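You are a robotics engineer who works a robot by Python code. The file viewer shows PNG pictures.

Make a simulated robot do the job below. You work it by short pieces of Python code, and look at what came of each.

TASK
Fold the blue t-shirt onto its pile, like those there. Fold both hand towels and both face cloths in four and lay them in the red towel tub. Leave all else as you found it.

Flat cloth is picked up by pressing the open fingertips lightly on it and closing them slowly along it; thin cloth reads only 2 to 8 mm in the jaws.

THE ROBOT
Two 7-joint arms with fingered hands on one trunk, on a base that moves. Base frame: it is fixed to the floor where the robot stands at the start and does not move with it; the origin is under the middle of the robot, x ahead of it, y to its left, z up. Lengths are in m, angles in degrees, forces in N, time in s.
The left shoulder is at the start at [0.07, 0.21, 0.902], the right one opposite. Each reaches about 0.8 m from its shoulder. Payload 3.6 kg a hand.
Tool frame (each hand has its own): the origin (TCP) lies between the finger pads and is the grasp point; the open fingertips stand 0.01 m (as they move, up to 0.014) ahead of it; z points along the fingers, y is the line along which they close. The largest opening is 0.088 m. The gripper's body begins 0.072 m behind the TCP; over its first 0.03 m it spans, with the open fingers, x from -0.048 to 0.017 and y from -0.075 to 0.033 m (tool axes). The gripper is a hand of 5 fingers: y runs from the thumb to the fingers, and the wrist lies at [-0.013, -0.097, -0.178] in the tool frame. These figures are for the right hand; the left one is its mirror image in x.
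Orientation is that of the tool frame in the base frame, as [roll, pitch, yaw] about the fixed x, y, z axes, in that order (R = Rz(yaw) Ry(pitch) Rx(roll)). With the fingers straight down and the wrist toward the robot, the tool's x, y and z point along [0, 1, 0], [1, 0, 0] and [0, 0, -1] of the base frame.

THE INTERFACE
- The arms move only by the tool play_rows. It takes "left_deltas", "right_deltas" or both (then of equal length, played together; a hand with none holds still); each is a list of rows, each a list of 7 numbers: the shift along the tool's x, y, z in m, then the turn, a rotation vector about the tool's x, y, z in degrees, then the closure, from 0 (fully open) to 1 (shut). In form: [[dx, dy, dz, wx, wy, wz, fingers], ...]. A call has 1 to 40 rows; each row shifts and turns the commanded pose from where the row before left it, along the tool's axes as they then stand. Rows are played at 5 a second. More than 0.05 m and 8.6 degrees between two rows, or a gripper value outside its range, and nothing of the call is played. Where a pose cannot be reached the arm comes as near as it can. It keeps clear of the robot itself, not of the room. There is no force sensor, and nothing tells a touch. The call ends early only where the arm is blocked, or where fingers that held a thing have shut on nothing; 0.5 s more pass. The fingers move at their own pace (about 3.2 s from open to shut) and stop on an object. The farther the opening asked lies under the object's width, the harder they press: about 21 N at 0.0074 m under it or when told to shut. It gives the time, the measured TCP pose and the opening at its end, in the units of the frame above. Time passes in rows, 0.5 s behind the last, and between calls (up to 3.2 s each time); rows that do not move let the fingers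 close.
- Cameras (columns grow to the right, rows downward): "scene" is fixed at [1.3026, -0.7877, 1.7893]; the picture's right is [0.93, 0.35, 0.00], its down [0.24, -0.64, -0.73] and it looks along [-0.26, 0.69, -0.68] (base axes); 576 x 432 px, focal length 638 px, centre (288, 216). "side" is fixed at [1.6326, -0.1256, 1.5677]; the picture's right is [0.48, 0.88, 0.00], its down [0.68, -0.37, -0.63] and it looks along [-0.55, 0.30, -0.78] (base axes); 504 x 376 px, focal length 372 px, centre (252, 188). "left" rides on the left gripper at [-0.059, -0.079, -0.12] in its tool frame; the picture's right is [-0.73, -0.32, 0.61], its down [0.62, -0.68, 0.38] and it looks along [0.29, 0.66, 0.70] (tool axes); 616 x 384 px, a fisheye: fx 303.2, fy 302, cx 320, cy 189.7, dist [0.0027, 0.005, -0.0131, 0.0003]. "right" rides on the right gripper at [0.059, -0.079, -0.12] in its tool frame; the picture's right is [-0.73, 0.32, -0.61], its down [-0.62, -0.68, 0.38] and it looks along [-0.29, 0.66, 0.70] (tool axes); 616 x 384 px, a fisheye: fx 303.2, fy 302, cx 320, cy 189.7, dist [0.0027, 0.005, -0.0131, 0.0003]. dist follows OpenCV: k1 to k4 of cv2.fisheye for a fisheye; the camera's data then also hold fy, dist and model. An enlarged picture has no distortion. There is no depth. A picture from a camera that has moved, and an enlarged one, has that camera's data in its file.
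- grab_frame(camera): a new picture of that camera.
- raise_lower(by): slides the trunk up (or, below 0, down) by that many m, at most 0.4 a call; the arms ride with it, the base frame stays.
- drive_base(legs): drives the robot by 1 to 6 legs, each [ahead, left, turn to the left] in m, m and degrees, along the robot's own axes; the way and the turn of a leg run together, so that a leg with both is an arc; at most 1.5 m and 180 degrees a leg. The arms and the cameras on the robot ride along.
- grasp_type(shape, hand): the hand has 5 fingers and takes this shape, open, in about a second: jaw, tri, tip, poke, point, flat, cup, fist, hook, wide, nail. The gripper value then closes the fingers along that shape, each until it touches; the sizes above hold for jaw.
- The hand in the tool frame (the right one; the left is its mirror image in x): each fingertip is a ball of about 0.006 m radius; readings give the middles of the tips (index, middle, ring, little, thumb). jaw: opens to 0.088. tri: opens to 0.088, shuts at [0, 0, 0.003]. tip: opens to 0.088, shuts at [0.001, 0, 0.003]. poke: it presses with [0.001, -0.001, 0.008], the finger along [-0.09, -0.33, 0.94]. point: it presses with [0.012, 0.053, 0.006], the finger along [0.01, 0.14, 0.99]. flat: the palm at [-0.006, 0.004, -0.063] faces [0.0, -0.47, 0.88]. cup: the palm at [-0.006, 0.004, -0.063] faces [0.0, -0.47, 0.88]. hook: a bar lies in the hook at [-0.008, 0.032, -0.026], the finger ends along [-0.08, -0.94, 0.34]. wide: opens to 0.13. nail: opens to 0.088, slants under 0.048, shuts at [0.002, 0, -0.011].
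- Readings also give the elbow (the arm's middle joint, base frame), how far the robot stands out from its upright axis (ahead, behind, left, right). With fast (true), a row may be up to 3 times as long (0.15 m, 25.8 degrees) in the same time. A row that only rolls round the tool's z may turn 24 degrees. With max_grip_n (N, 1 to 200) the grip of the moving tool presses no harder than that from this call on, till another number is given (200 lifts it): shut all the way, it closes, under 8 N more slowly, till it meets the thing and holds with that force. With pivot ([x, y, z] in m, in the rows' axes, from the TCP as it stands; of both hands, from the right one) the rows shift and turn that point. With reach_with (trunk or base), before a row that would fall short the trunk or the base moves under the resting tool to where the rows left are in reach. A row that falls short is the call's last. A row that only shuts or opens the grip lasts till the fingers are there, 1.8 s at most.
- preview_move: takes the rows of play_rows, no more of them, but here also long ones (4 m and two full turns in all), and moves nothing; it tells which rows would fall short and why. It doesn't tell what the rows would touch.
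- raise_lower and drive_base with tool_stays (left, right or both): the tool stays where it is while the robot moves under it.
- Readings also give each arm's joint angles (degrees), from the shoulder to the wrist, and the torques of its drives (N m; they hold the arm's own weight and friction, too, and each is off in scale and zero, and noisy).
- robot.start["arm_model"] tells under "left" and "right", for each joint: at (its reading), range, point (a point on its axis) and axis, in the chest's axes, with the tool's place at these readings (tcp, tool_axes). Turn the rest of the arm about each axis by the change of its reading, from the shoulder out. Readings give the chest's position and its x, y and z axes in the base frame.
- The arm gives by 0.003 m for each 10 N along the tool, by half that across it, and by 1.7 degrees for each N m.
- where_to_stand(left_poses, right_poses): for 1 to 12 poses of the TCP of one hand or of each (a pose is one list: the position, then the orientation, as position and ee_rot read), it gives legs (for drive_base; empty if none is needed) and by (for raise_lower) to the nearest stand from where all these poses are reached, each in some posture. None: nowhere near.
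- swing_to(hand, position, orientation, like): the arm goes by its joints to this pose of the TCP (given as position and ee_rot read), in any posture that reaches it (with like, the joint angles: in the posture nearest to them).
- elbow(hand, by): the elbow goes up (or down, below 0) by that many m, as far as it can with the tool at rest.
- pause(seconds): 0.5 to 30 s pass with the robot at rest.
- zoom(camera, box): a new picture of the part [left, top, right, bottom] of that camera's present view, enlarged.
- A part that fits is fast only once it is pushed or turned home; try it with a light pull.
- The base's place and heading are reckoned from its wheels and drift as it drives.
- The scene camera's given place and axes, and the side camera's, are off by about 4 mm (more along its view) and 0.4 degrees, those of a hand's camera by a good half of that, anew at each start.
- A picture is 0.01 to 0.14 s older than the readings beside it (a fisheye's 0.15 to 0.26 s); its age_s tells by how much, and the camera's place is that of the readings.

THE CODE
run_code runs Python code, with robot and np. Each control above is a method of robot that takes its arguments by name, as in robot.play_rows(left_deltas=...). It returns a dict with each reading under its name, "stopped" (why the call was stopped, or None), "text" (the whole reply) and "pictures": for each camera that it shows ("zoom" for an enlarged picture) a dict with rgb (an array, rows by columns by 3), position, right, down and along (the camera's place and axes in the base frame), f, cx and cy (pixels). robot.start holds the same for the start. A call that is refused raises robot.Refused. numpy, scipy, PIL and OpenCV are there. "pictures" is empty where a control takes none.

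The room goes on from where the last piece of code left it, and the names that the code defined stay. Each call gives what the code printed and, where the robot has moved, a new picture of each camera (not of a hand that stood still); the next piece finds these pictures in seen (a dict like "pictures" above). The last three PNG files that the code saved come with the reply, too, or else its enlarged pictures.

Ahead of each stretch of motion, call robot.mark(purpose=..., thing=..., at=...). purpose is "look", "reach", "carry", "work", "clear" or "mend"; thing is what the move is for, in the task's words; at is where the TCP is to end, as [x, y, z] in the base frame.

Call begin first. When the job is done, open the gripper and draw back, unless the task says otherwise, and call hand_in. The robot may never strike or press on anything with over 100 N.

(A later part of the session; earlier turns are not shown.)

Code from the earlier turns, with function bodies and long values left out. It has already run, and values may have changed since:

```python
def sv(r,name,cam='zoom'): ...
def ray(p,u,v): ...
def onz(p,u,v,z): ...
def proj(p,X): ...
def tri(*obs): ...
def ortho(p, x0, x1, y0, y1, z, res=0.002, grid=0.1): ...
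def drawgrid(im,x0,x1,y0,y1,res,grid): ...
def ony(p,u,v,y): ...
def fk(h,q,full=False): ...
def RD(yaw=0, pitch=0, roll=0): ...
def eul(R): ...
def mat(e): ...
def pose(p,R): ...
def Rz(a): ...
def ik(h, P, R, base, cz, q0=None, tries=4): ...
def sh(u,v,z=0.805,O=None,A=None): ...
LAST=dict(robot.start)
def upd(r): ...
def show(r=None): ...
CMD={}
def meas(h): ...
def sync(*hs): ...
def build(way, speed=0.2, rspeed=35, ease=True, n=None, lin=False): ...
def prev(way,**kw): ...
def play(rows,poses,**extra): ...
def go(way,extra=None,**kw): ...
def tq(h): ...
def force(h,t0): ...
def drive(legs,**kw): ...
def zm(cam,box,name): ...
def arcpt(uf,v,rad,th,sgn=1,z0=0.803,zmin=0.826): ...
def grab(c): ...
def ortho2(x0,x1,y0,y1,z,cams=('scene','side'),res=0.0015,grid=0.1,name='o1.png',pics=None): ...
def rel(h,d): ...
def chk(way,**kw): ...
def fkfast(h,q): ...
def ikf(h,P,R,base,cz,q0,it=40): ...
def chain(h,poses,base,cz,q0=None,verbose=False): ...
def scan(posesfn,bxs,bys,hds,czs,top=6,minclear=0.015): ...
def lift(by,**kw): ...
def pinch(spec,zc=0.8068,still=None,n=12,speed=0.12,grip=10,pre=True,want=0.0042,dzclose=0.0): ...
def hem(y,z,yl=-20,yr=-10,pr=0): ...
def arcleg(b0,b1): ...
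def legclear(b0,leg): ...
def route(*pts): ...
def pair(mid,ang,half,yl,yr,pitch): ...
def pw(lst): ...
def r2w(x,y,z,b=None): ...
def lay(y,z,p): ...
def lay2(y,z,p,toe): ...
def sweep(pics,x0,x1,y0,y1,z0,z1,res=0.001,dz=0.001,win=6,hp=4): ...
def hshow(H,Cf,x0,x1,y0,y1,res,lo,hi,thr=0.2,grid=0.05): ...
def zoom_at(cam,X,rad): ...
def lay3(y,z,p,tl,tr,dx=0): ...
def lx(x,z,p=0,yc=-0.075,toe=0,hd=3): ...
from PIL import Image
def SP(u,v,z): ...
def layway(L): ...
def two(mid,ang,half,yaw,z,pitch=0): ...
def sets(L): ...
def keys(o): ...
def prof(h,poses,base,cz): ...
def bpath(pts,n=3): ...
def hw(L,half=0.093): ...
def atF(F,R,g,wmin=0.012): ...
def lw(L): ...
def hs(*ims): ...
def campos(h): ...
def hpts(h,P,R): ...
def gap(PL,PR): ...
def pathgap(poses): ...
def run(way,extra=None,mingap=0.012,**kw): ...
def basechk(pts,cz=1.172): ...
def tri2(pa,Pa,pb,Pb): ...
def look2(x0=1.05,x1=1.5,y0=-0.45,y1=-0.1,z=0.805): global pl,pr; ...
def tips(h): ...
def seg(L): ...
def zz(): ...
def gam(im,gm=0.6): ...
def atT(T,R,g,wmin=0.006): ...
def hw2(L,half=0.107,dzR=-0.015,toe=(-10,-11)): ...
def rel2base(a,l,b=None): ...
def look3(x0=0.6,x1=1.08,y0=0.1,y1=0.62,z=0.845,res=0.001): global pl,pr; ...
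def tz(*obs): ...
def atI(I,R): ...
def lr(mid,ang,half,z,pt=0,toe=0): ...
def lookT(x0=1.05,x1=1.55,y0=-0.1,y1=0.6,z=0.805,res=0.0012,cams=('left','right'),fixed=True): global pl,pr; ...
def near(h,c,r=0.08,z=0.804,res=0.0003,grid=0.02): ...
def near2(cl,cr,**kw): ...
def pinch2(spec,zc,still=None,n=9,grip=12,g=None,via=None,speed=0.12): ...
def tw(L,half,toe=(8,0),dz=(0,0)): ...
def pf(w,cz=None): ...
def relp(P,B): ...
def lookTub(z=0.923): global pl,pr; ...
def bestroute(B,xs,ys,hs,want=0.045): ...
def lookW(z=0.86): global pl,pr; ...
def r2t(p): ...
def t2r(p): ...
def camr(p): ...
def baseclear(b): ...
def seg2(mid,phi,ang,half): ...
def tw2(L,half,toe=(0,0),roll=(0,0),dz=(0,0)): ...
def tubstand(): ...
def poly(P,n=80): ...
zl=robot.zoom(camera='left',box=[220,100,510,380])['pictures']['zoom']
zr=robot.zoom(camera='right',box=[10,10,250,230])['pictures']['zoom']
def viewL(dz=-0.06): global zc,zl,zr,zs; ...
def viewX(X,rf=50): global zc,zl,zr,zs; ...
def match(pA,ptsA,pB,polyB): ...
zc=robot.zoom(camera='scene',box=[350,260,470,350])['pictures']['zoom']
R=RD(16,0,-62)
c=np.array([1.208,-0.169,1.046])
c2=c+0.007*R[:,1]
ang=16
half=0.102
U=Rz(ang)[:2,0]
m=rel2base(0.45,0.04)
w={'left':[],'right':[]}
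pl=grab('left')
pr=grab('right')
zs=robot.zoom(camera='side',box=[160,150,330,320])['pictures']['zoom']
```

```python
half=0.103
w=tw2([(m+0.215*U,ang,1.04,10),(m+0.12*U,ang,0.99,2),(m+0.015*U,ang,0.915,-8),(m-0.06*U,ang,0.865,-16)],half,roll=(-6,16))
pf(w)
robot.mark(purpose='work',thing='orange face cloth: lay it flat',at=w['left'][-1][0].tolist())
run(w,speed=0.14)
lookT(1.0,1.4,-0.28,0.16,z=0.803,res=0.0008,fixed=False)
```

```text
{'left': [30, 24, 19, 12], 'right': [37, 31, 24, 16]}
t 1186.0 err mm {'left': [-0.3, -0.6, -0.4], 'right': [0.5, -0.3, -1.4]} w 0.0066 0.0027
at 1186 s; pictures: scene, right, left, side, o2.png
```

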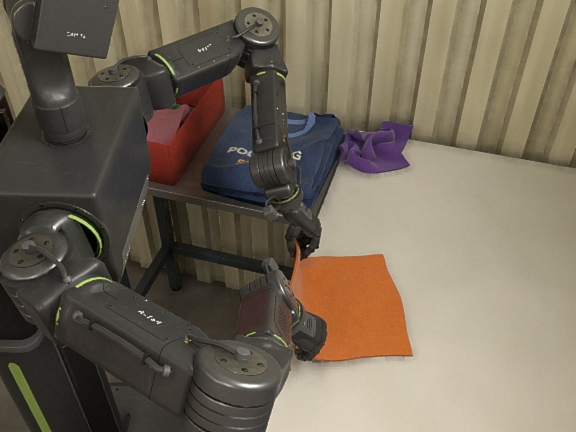

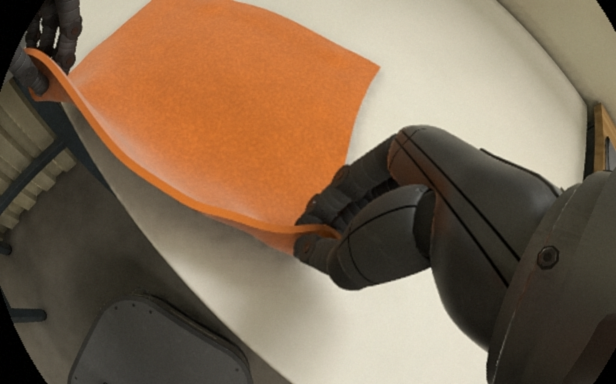

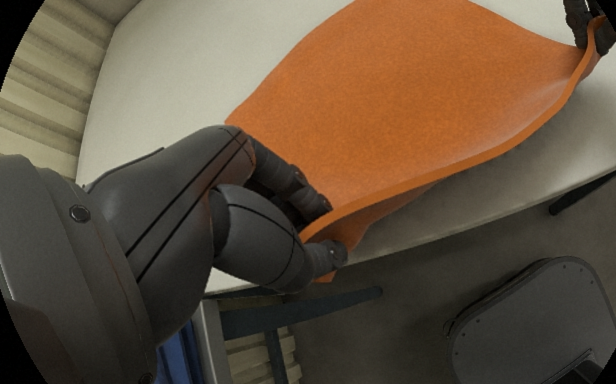

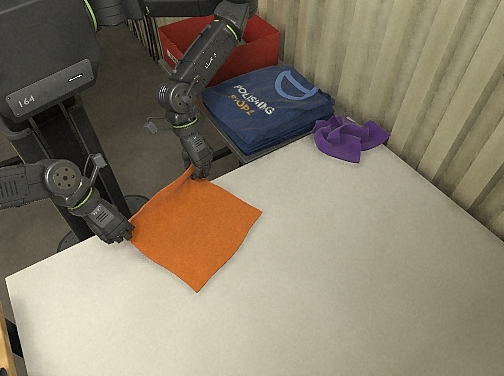

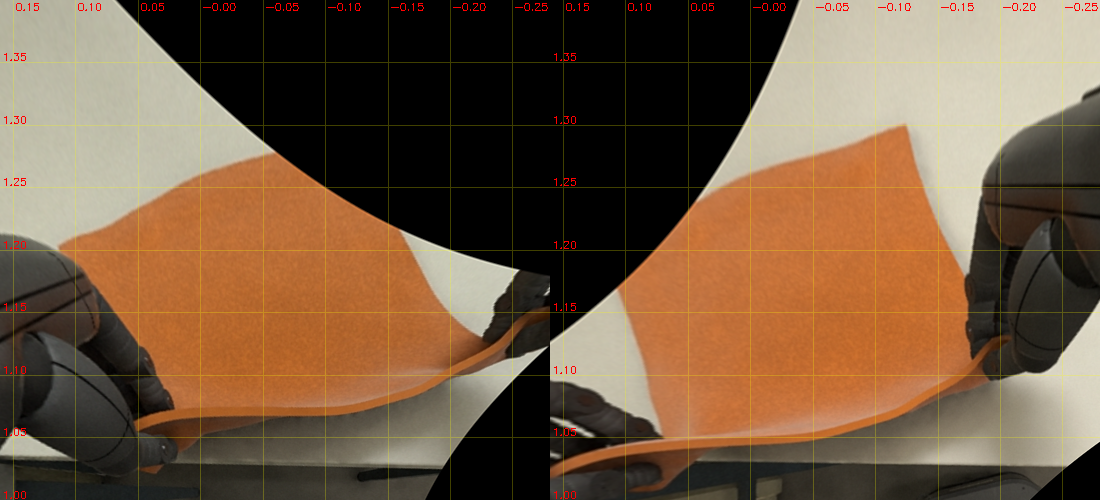

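```python
FL=np.array([1.203,0.114]); FR=np.array([1.30,-0.126]); a2=23; U2=Rz(a2)[:2,0]; E=(FL+FR)/2-0.028*U2
w=tw2([(E-0.135*U2+[0,-0.004],18,0.885,-17),(E-0.085*U2,21,0.89,-19),(E-0.035*U2,a2,0.868,-22),(E,a2,0.828,-23)],0.103,roll=(-4,14))
pf(w)
robot.mark(purpose='work',thing='orange face cloth: fold in half',at=w['left'][-1][0].tolist())
run(w,speed=0.12)
lookT(1.03,1.35,-0.22,0.16,z=0.808,res=0.0007,fixed=False); zz()
```

```text
{'left': [19, 21, 24, 26], 'right': [26, 30, 31, 31]}
t 1189.0 err mm {'left': [0.2, -0.1, -0.9], 'right': [0.7, 1.0, -1.1]} w 0.0066 0.0027
at 1189 s; pictures: scene, right, left, side, o2.png, z2.png
```

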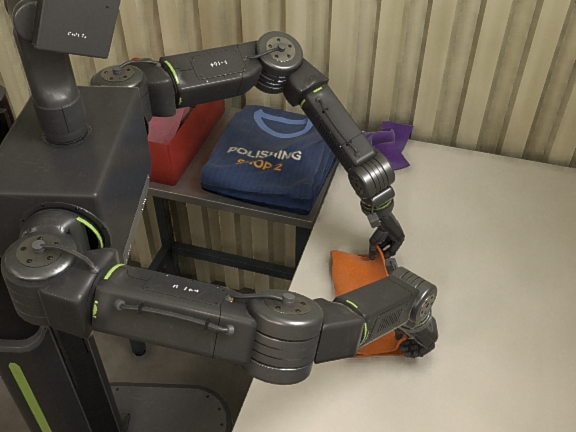

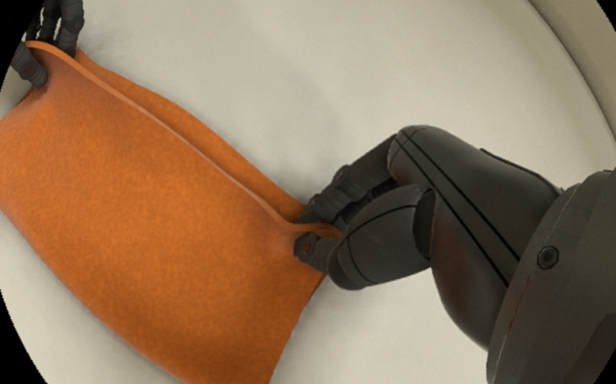

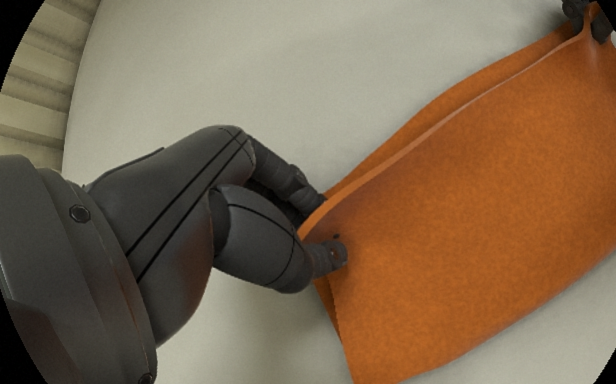

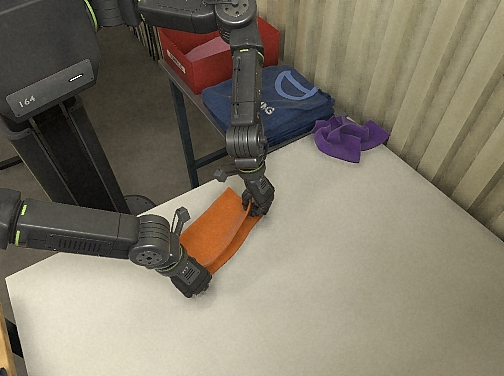

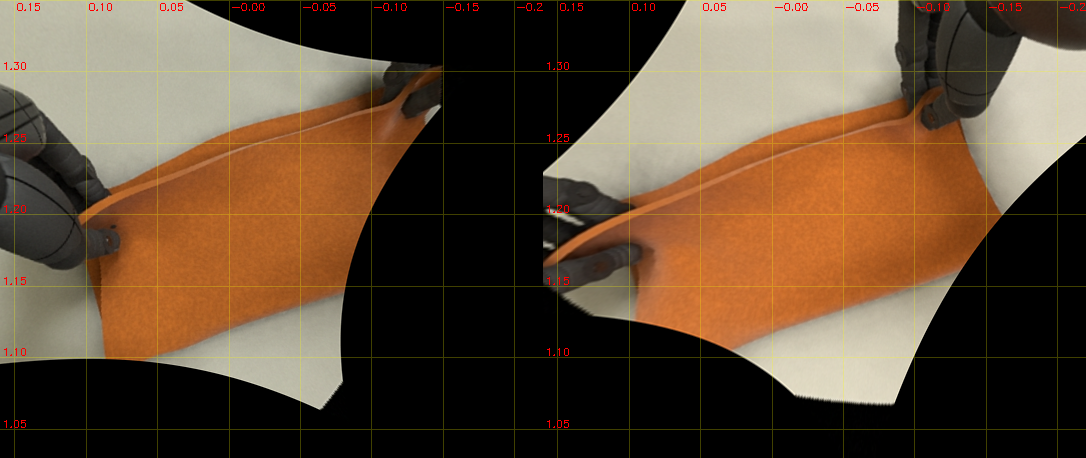

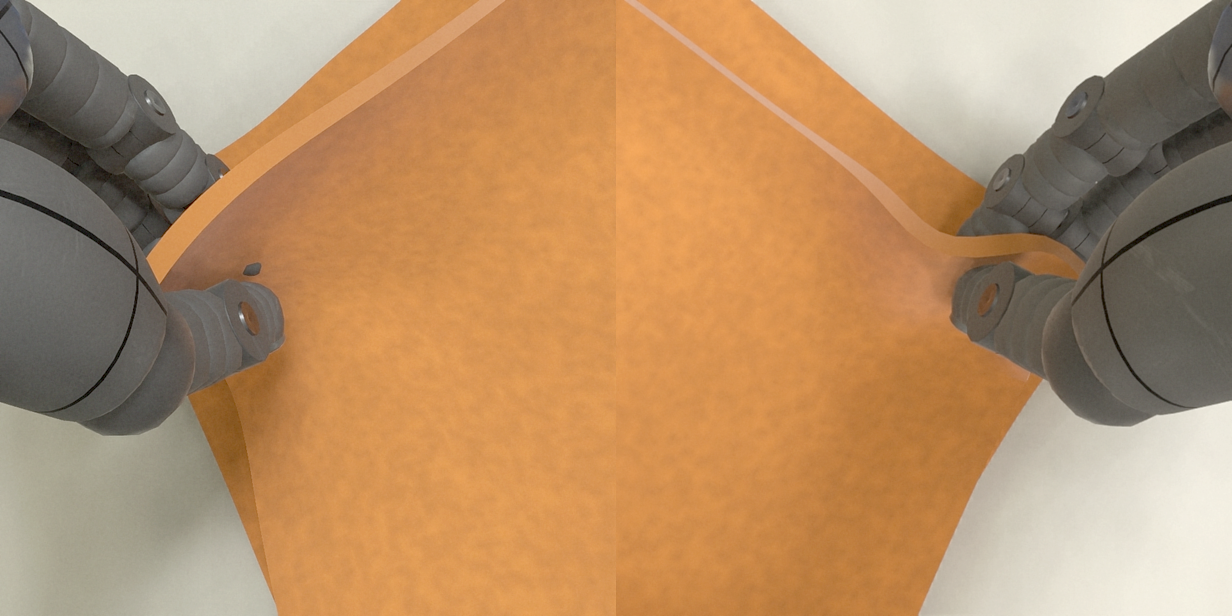

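```python
U3=np.r_[U2,0]; w={}
for h,rl in (('left',-4),('right',14)):
    T=tips(h)[4]; T[2]=0.822
    Ra=RD(a2,-10,rl*0.6); Rb=RD(a2,2,rl*0.3)
    w[h]=[(atT(T,Ra,0.74),Ra,0.74),(atT(T+0.014*U3+[0,0,-0.002],Rb,0.6),Rb,0.6),(atT(T+0.024*U3+[0,0,0.05],Rb,0.55),Rb,0.55)]
w['left'].append((np.array([1.19,0.0,0.93]),RD(-40,0),0.38))
w['right'].append((np.r_[rel2base(0.49,-0.2),0.96],RD(a2+8,8),0.45))
pf(w)
robot.mark(purpose='clear',thing='orange face cloth',at=w['left'][-1][0].tolist())
run(w,speed=0.15)
lookT(1.03,1.35,-0.22,0.16,z=0.808,res=0.0007)
```

```text
{'left': [27, 25, 24, 39], 'right': [36, 29, 34, 16]}
t 1193.9 err mm {'left': [0.3, -0.9, 0.4], 'right': [0.5, -0.7, -1.5]} w 0.0534 0.0472
at 1194 s; pictures: scene, right, left, side, o2.png, o1.png
```

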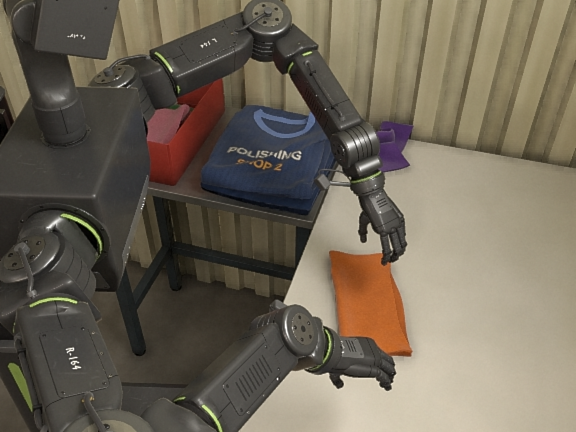

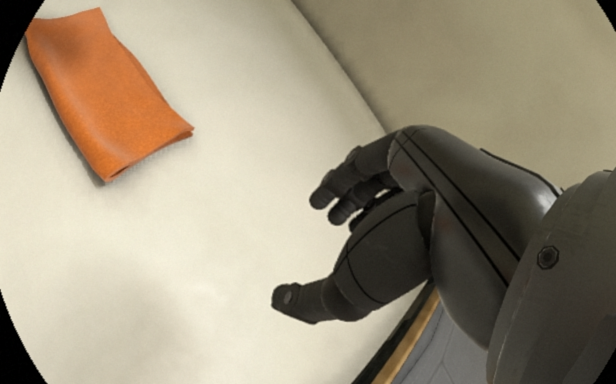

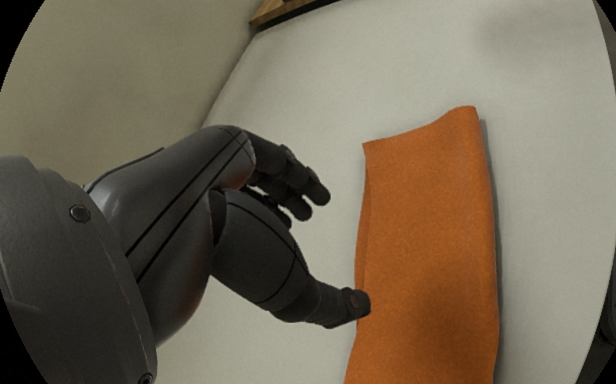

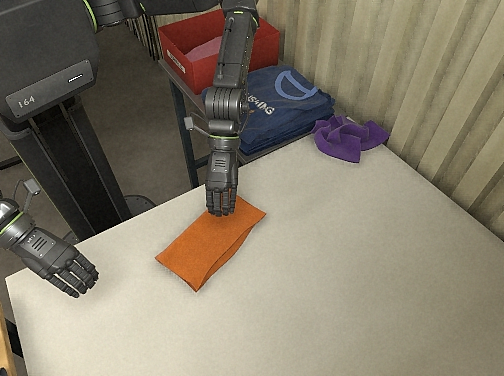

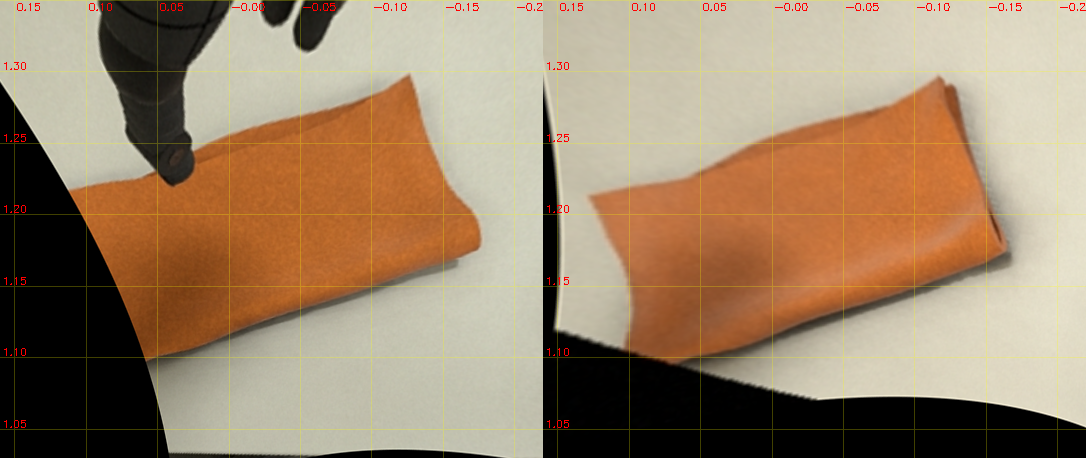

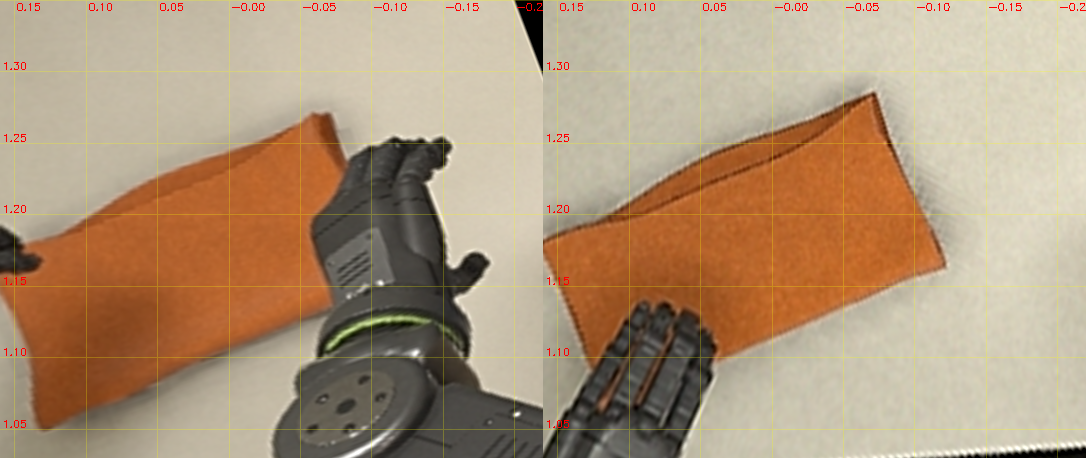

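```python
R=RD(-71,0); U2=Rz(19)[:2,0]; xy=np.array([1.188,-0.018])+0.003*U2-0.006*R[:2,1]
robot.mark(purpose='reach',thing='orange face cloth: middle of the strip',at=[*xy,0.809])
pinch2({'left':(xy,R)},0.8088,n=16,grip=10,g=0.05)
lookT(1.03,1.35,-0.22,0.16,z=0.808,res=0.0007,fixed=False); viewX(np.r_[xy,0.82],rf=60)
```

```text
t 1196.1 err mm {'left': [0.2, -0.5, -0.8]} w 0.0831 0.0472
t 1197.3 err mm {'left': [0.8, -1.3, 4.7]} w 0.0846 0.0472
press {'left': array([-0.6,  0.9, 10.1])}
t 1200.9 err mm {'left': [1.2, -2.5, 4.8]} w 0.0215 0.0472
closed {'left': array([ 0.6, -1.8,  9.1])}
left [1.1901, -0.0139, 0.8136] [[-0.0045, 0.0164, 0.0038], [0.0084, 0.0161, 0.0023], [0.0232, 0.0123, -0.0001], [0.0342, 0.0141, -0.0097], [-0.0002, -0.0097, 0.0013]]
at 1201 s; pictures: scene, left, side, o2.png, a.png, b.png
```

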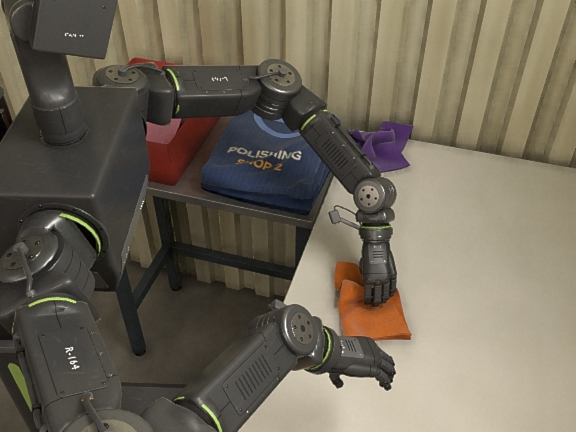

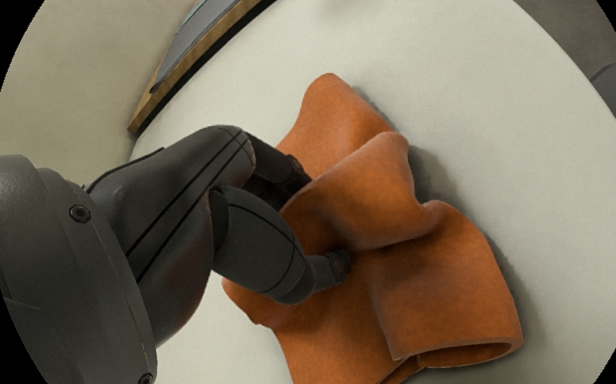

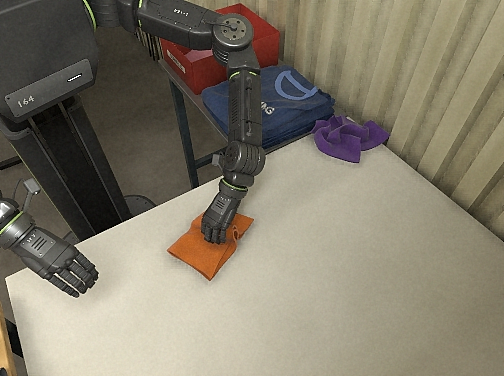

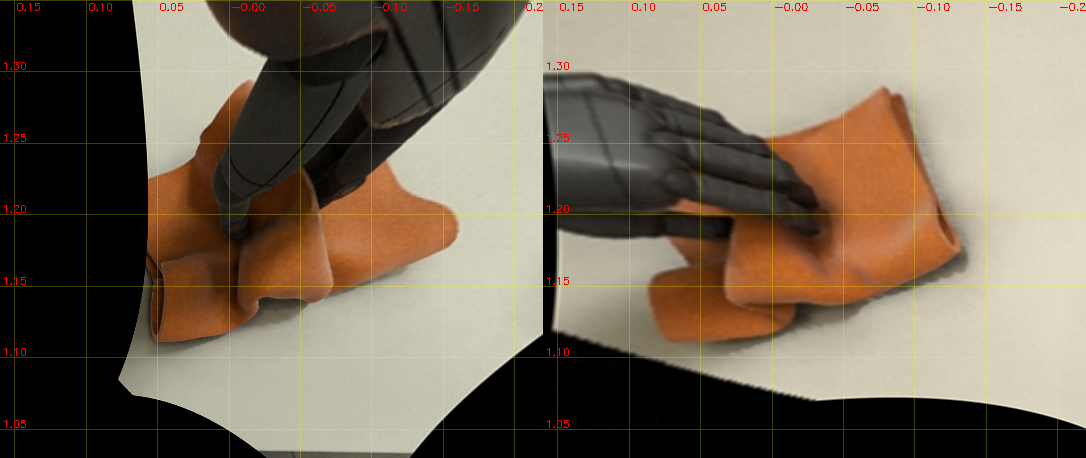

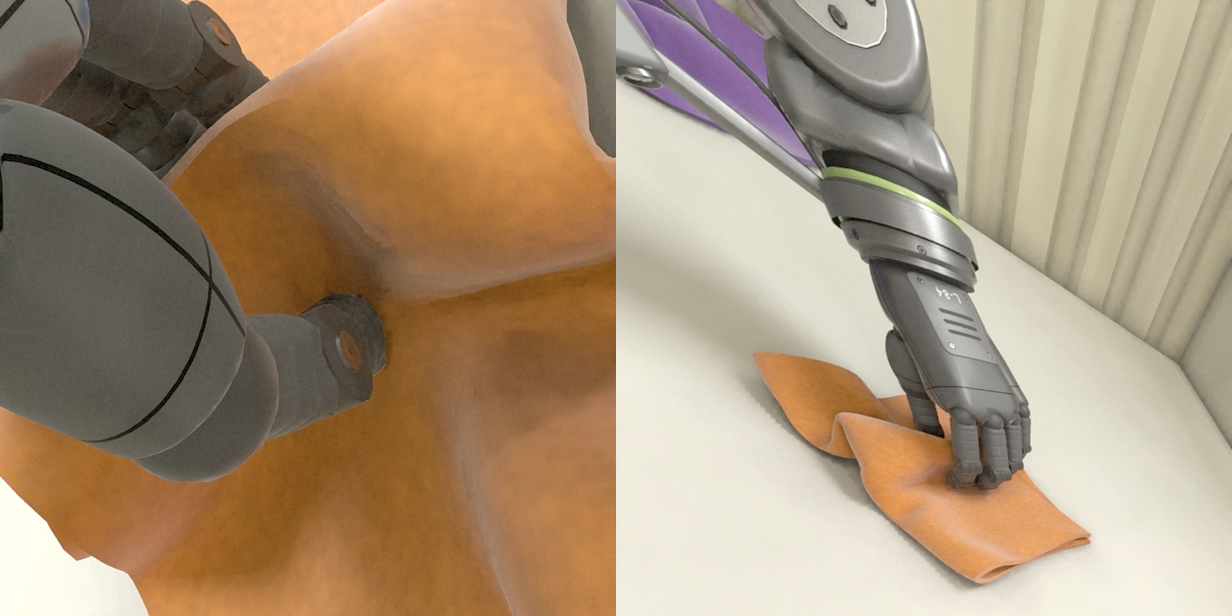

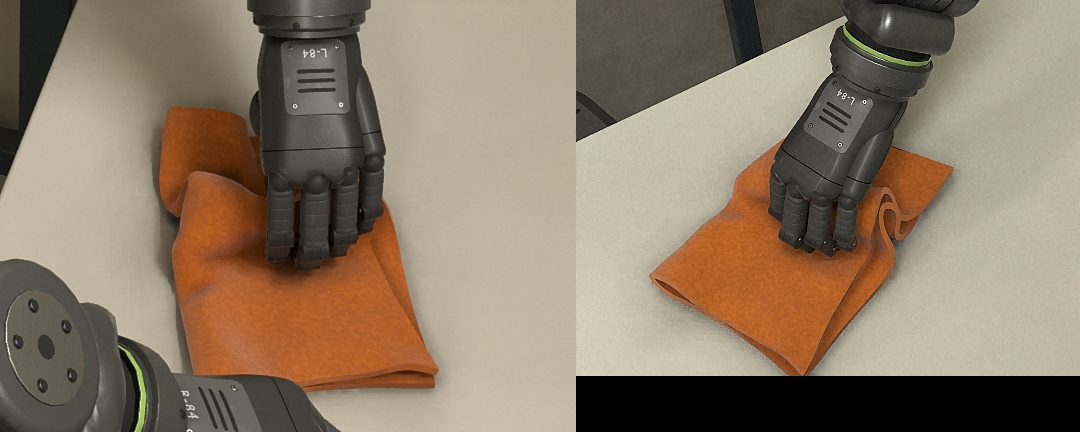

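```python
b=LAST['robot x, y, heading']; p0=CMD['left'][0]
w={'left':[(p0+[0,0,0.05],None,None),(p0+[-0.005,0.003,0.15],RD(-60,0),None)]}
robot.mark(purpose='carry',thing='orange face cloth',at=w['left'][-1][0].tolist())
run(w,speed=0.09); viewX(meas('left')[0]+[0,0,-0.04],rf=65)
```

```text
t 1203.7 err mm {'left': [0.7, -0.4, -0.5]} w 0.0152 0.0472
at 1205 s; pictures: scene, left, side, a.png, b.png
```

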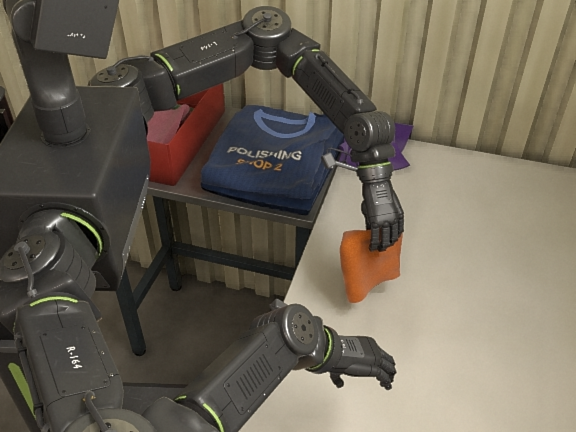

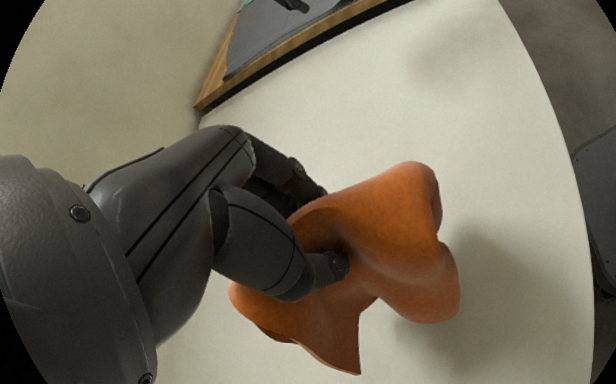

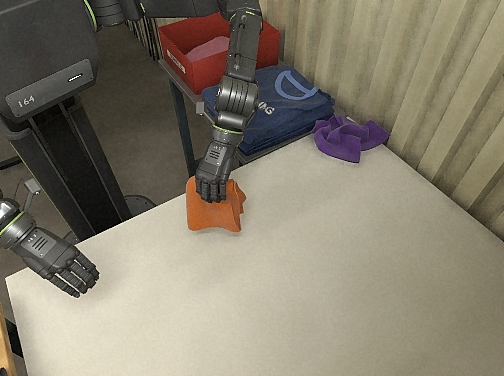

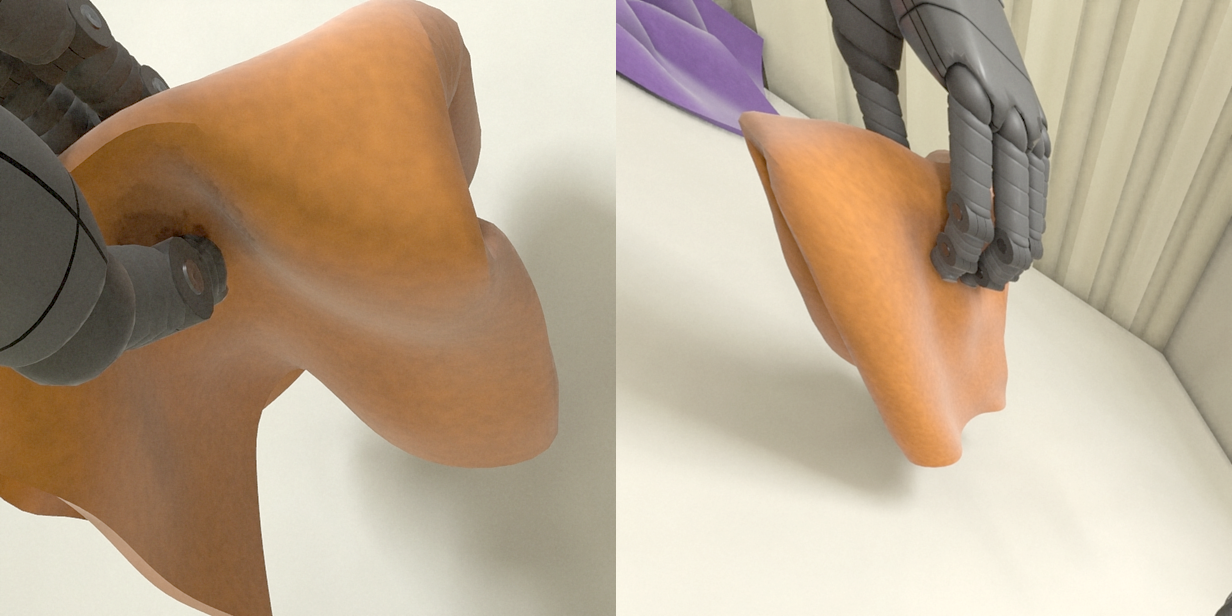

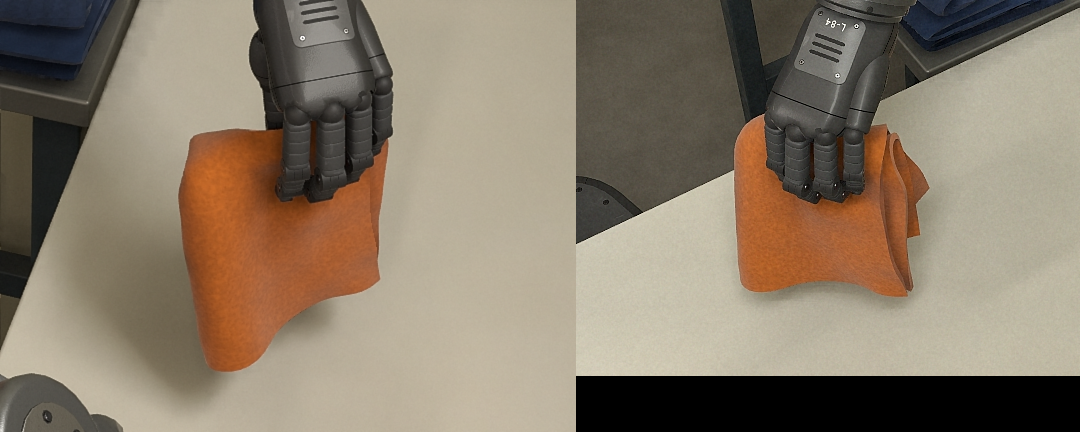

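```python
pl=grab('left'); P=meas('left')[0]; Rm=meas('left')[1]
def tl(X): return np.round(Rm.T@(X-P),3)
for n,o in dict(fing=((zr,387,408),(camr(zc),384,277)),fing2=((zr,387,408),(camr(zs),337,287)),thumb=((pl,360,374),(camr(zs),359,181)),ftube=((zr,320,465),(camr(zc),225,369)),ttube=((zl,520,462),(zr,238,362)),closed=((zl,410,5),(zr,128,115))).items():
    X,e=tri(*o); print(n,np.round(X,3),tl(X),e)
print(proj(camr(zs),tips('left')),proj(camr(zc),tips('left')))
```

```text
fing [1.243 0.021 0.852] [0.065 0.003 0.107] [0.0019, 0.0019]
fing2 [1.244 0.02  0.85 ] [0.065 0.005 0.108] [0.0007, 0.0007]
thumb [1.201 0.066 0.893] [ 0.051 -0.057  0.066] [0.0001, 0.0001]
ftube [ 1.167 -0.084  0.866] [-0.053  0.057  0.092] [0.0007, 0.0007]
ttube [1.154 0.027 0.848] [-0.009 -0.046  0.11 ] [0.0009, 0.0009]
closed [ 1.127 -0.033  0.974] [-0.062 -0.007 -0.016] [0.0025, 0.0025]
[[229.665  167.1785]
 [250.8331 174.3977]
 [270.855  177.2322]
 [285.9237 173.9922]
 [256.5007 144.3982]] [[292.6836 191.481 ]
 [318.5005 185.4627]
 [342.4654 174.8049]
 [363.8881 158.5422]
 [290.2599 157.9093]]
at 1205 s; pictures: none, as the robot has not moved
```

```python
b=LAST['robot x, y, heading']
w={'left':[(np.r_[rel2base(0.48,0.12),1.03],RD(-25,0),None),(np.r_[rel2base(0.42,0.13),1.065],RD(b[2],-4),None)],
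   'right':[(np.r_[rel2base(0.47,-0.18),1.03],RD(b[2]+12,12),None),(np.r_[rel2base(0.46,-0.16),1.08],RD(b[2]+10,14),None)]}
pf(w); B=tubstand(); legs=route(B)
robot.mark(purpose='carry',thing='orange face cloth to the red tub',at=[*rel2base(0.42,0.13,B),1.065])
run(w,speed=0.17); drive(legs); lookTub(0.93); show()
```

```text
{'left': [23, 9], 'right': [7, 5]}
leg [-0.057 -0.045 77.8  ] clear 0.066
t 1208.6 err mm {'left': [0.1, -0.6, -0.6], 'right': [0.6, 0.4, -0.7]} w 0.014 0.0472
drive -> [0.7013, -0.2885, 91.6] t 1212.5 stopped None w 0.0137 0.0472
left [0.5525, 0.1246, 1.0643] [-176.1, 0.0, -178.3] w 0.0137 q [130.0, 47.1, -116.5, 135.6, 77.5, -71.6, 89.2] elb [0.27, -0.052, 1.313]
right [0.8402, 0.1744, 1.0792] [166.1, 0.2, -168.0] w 0.0472 q [121.9, 61.4, -112.0, 139.8, -125.7, 66.1, -101.2] elb [1.1549, -0.054, 1.258]
base [0.7013, -0.2885, 91.6] chest [0.6967, -0.2879, 1.1766] t 1212.5 stopped None
at 1214 s; pictures: scene, right, left, side, o2.png, o1.png
```

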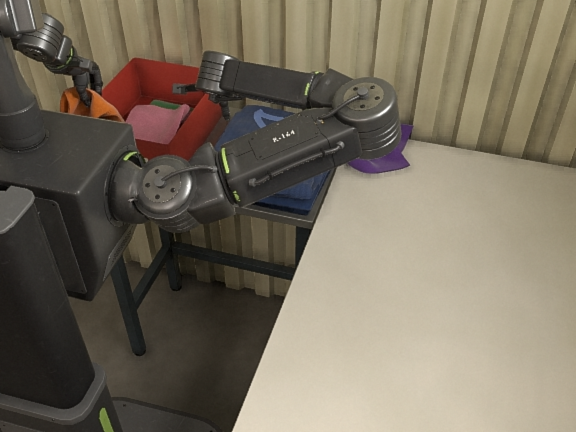

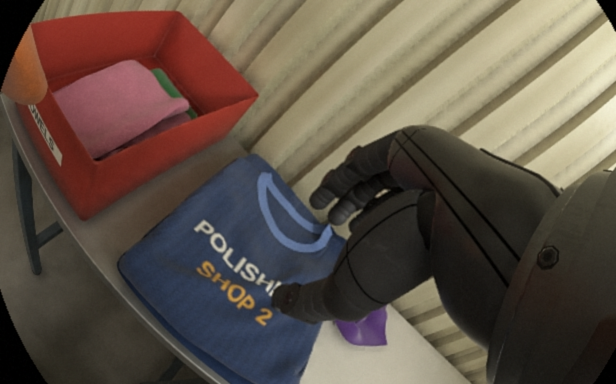

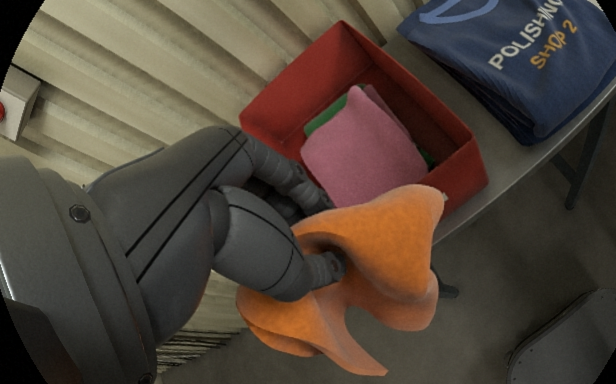

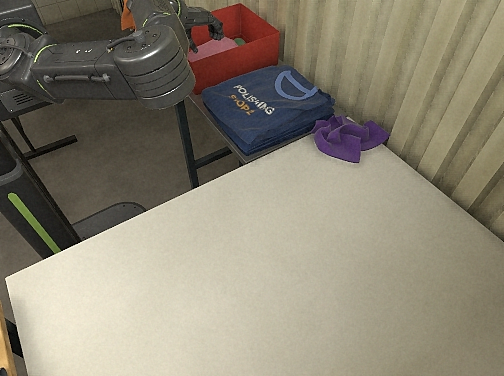

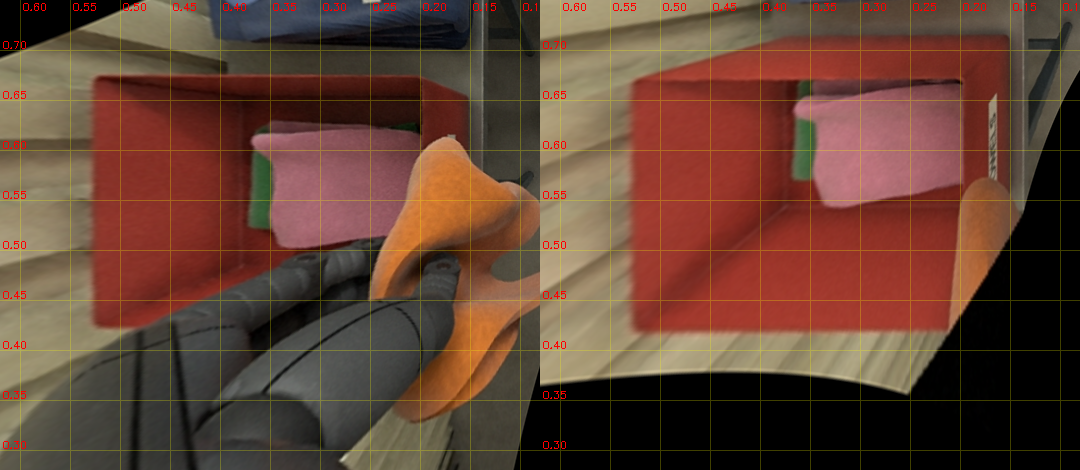

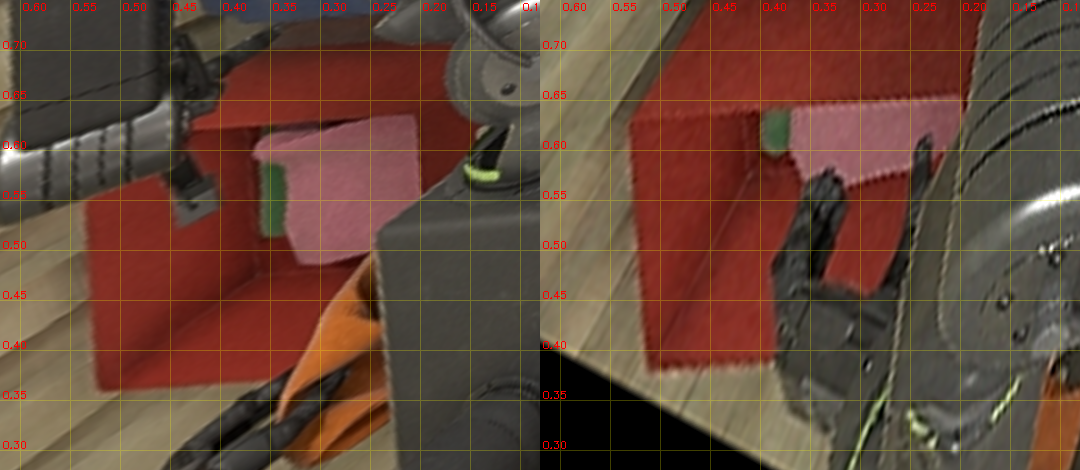

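```python
w={'left':[(np.array([0.553,0.125,1.0]),RD(91,-6),None),(np.array([0.551,0.19,0.968]),RD(91,-12),None),(np.array([0.548,0.27,0.937]),RD(91,-16),None),(np.array([0.546,0.32,0.902]),RD(91,-17),None),(np.array([0.545,0.365,0.872]),RD(91,-17),None)]}
pf(w)
robot.mark(purpose='carry',thing='orange face cloth into the red tub',at=[0.545,0.365,0.872])
run(w,speed=0.12); viewL(0.0)
pl=grab('left'); pr=grab('right')
Image.fromarray(np.hstack([ortho(p,0.40,0.70,0.17,0.50,0.85,res=0.0006,grid=0.05) for p in (pl,pr)])).save('c.png')
```

```text
{'left': [8, 20, 23, 25, 26]}
t 1218.4 err mm {'left': [-0.7, 0.6, 0.0]} w 0.0129 0.0472
at 1218 s; pictures: scene, left, side, a.png, b.png, c.png
```

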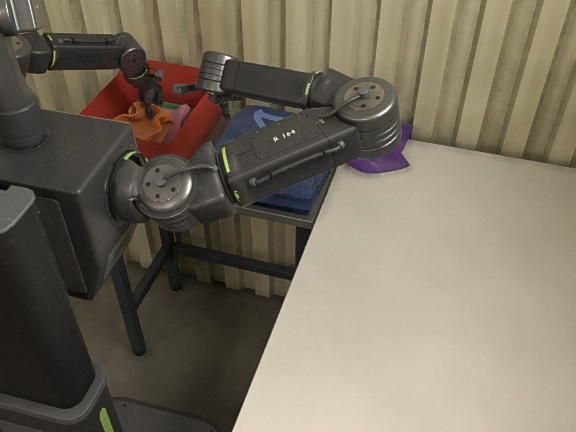

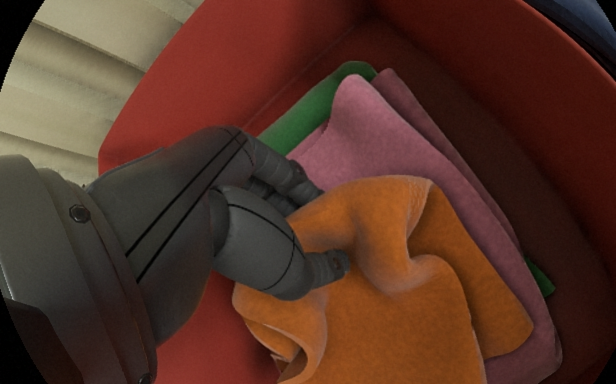

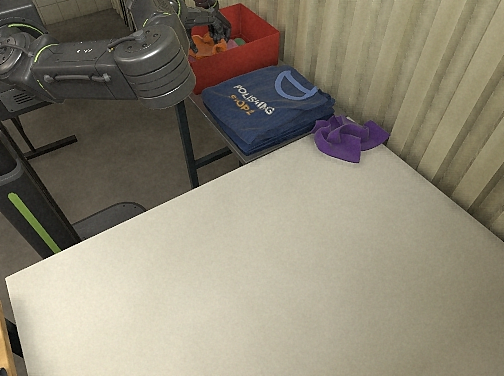

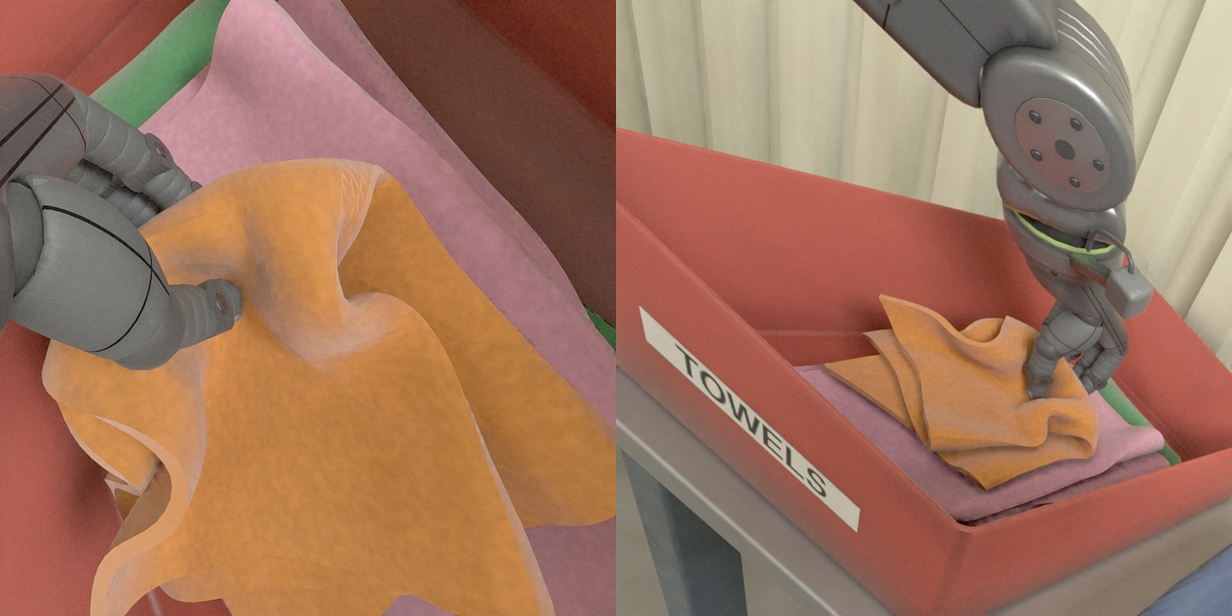

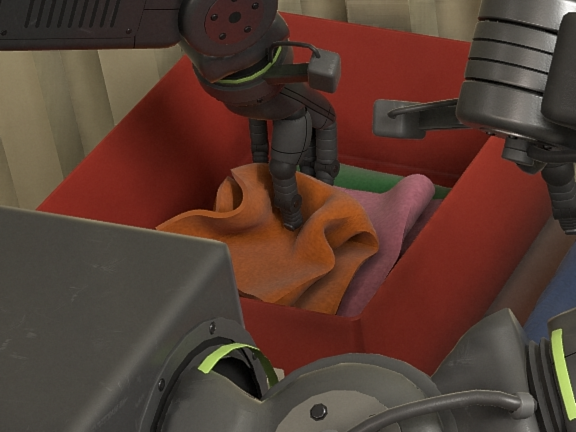

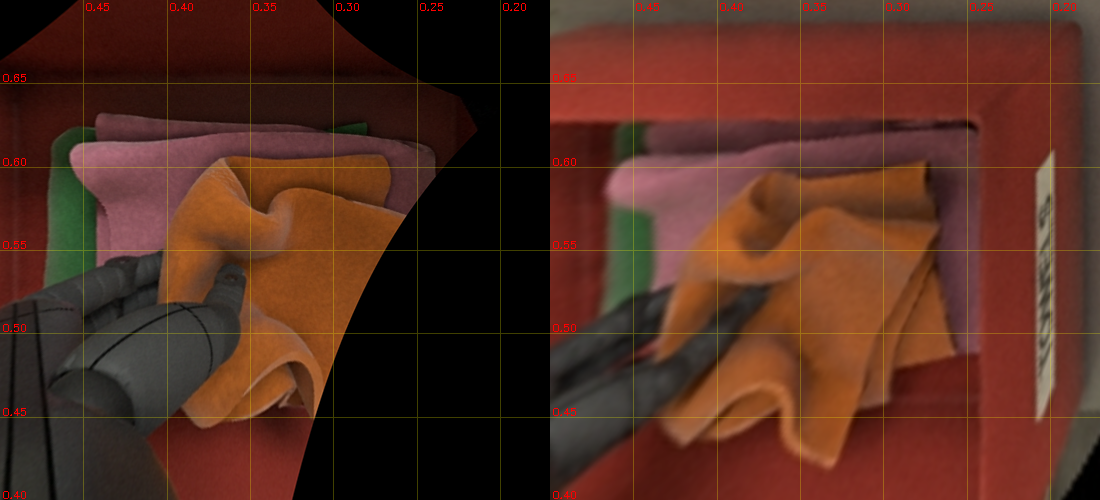

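```python
T=tips('left')[4]; print(T); T[2]=0.868
Ra=RD(91,-10); Rb=RD(91,4); Y=np.array([0,1,0.])
w={'left':[(atT(T,Ra,0.68),Ra,0.68),(atT(T+0.008*Y,Rb,0.48),Rb,0.48),(atT(T+0.028*Y+[0,0,0.002],RD(91,8),0.48),RD(91,8),0.48),(atT(T+0.036*Y+[0,0,0.05],RD(91,8),0.48),RD(91,8),0.48),(np.array([0.50,0.37,1.02]),RD(91,0),0.55)]}
print([np.round(x[0],3) for x in w['left']]); pf(w)
robot.mark(purpose='clear',thing='orange face cloth',at=[0.50,0.37,1.02])
run(w,speed=0.1)
def tubview(z=0.855):
    global pl,pr
    viewX(np.array([0.545,0.33,0.86]),rf=55); pl=grab('left'); pr=grab('right')
    Image.fromarray(np.hstack([ortho(p,0.40,0.70,0.17,0.50,z,res=0.0006,grid=0.05) for p in (pl,pr)])).save('c.png')
tubview()
```

```text
[0.5432 0.357  0.8734]
[array([0.543, 0.377, 0.867]), array([0.543, 0.394, 0.873]), array([0.543, 0.413, 0.877]), array([0.543, 0.421, 0.925]), array([0.5 , 0.37, 1.02])]
{'left': [30, 36, 38, 35, 26]}
t 1222.9 err mm {'left': [-1.5, 1.1, 0.3]} w 0.0398 0.0472
at 1223 s; pictures: scene, left, side, a.png, b.png, c.png
```

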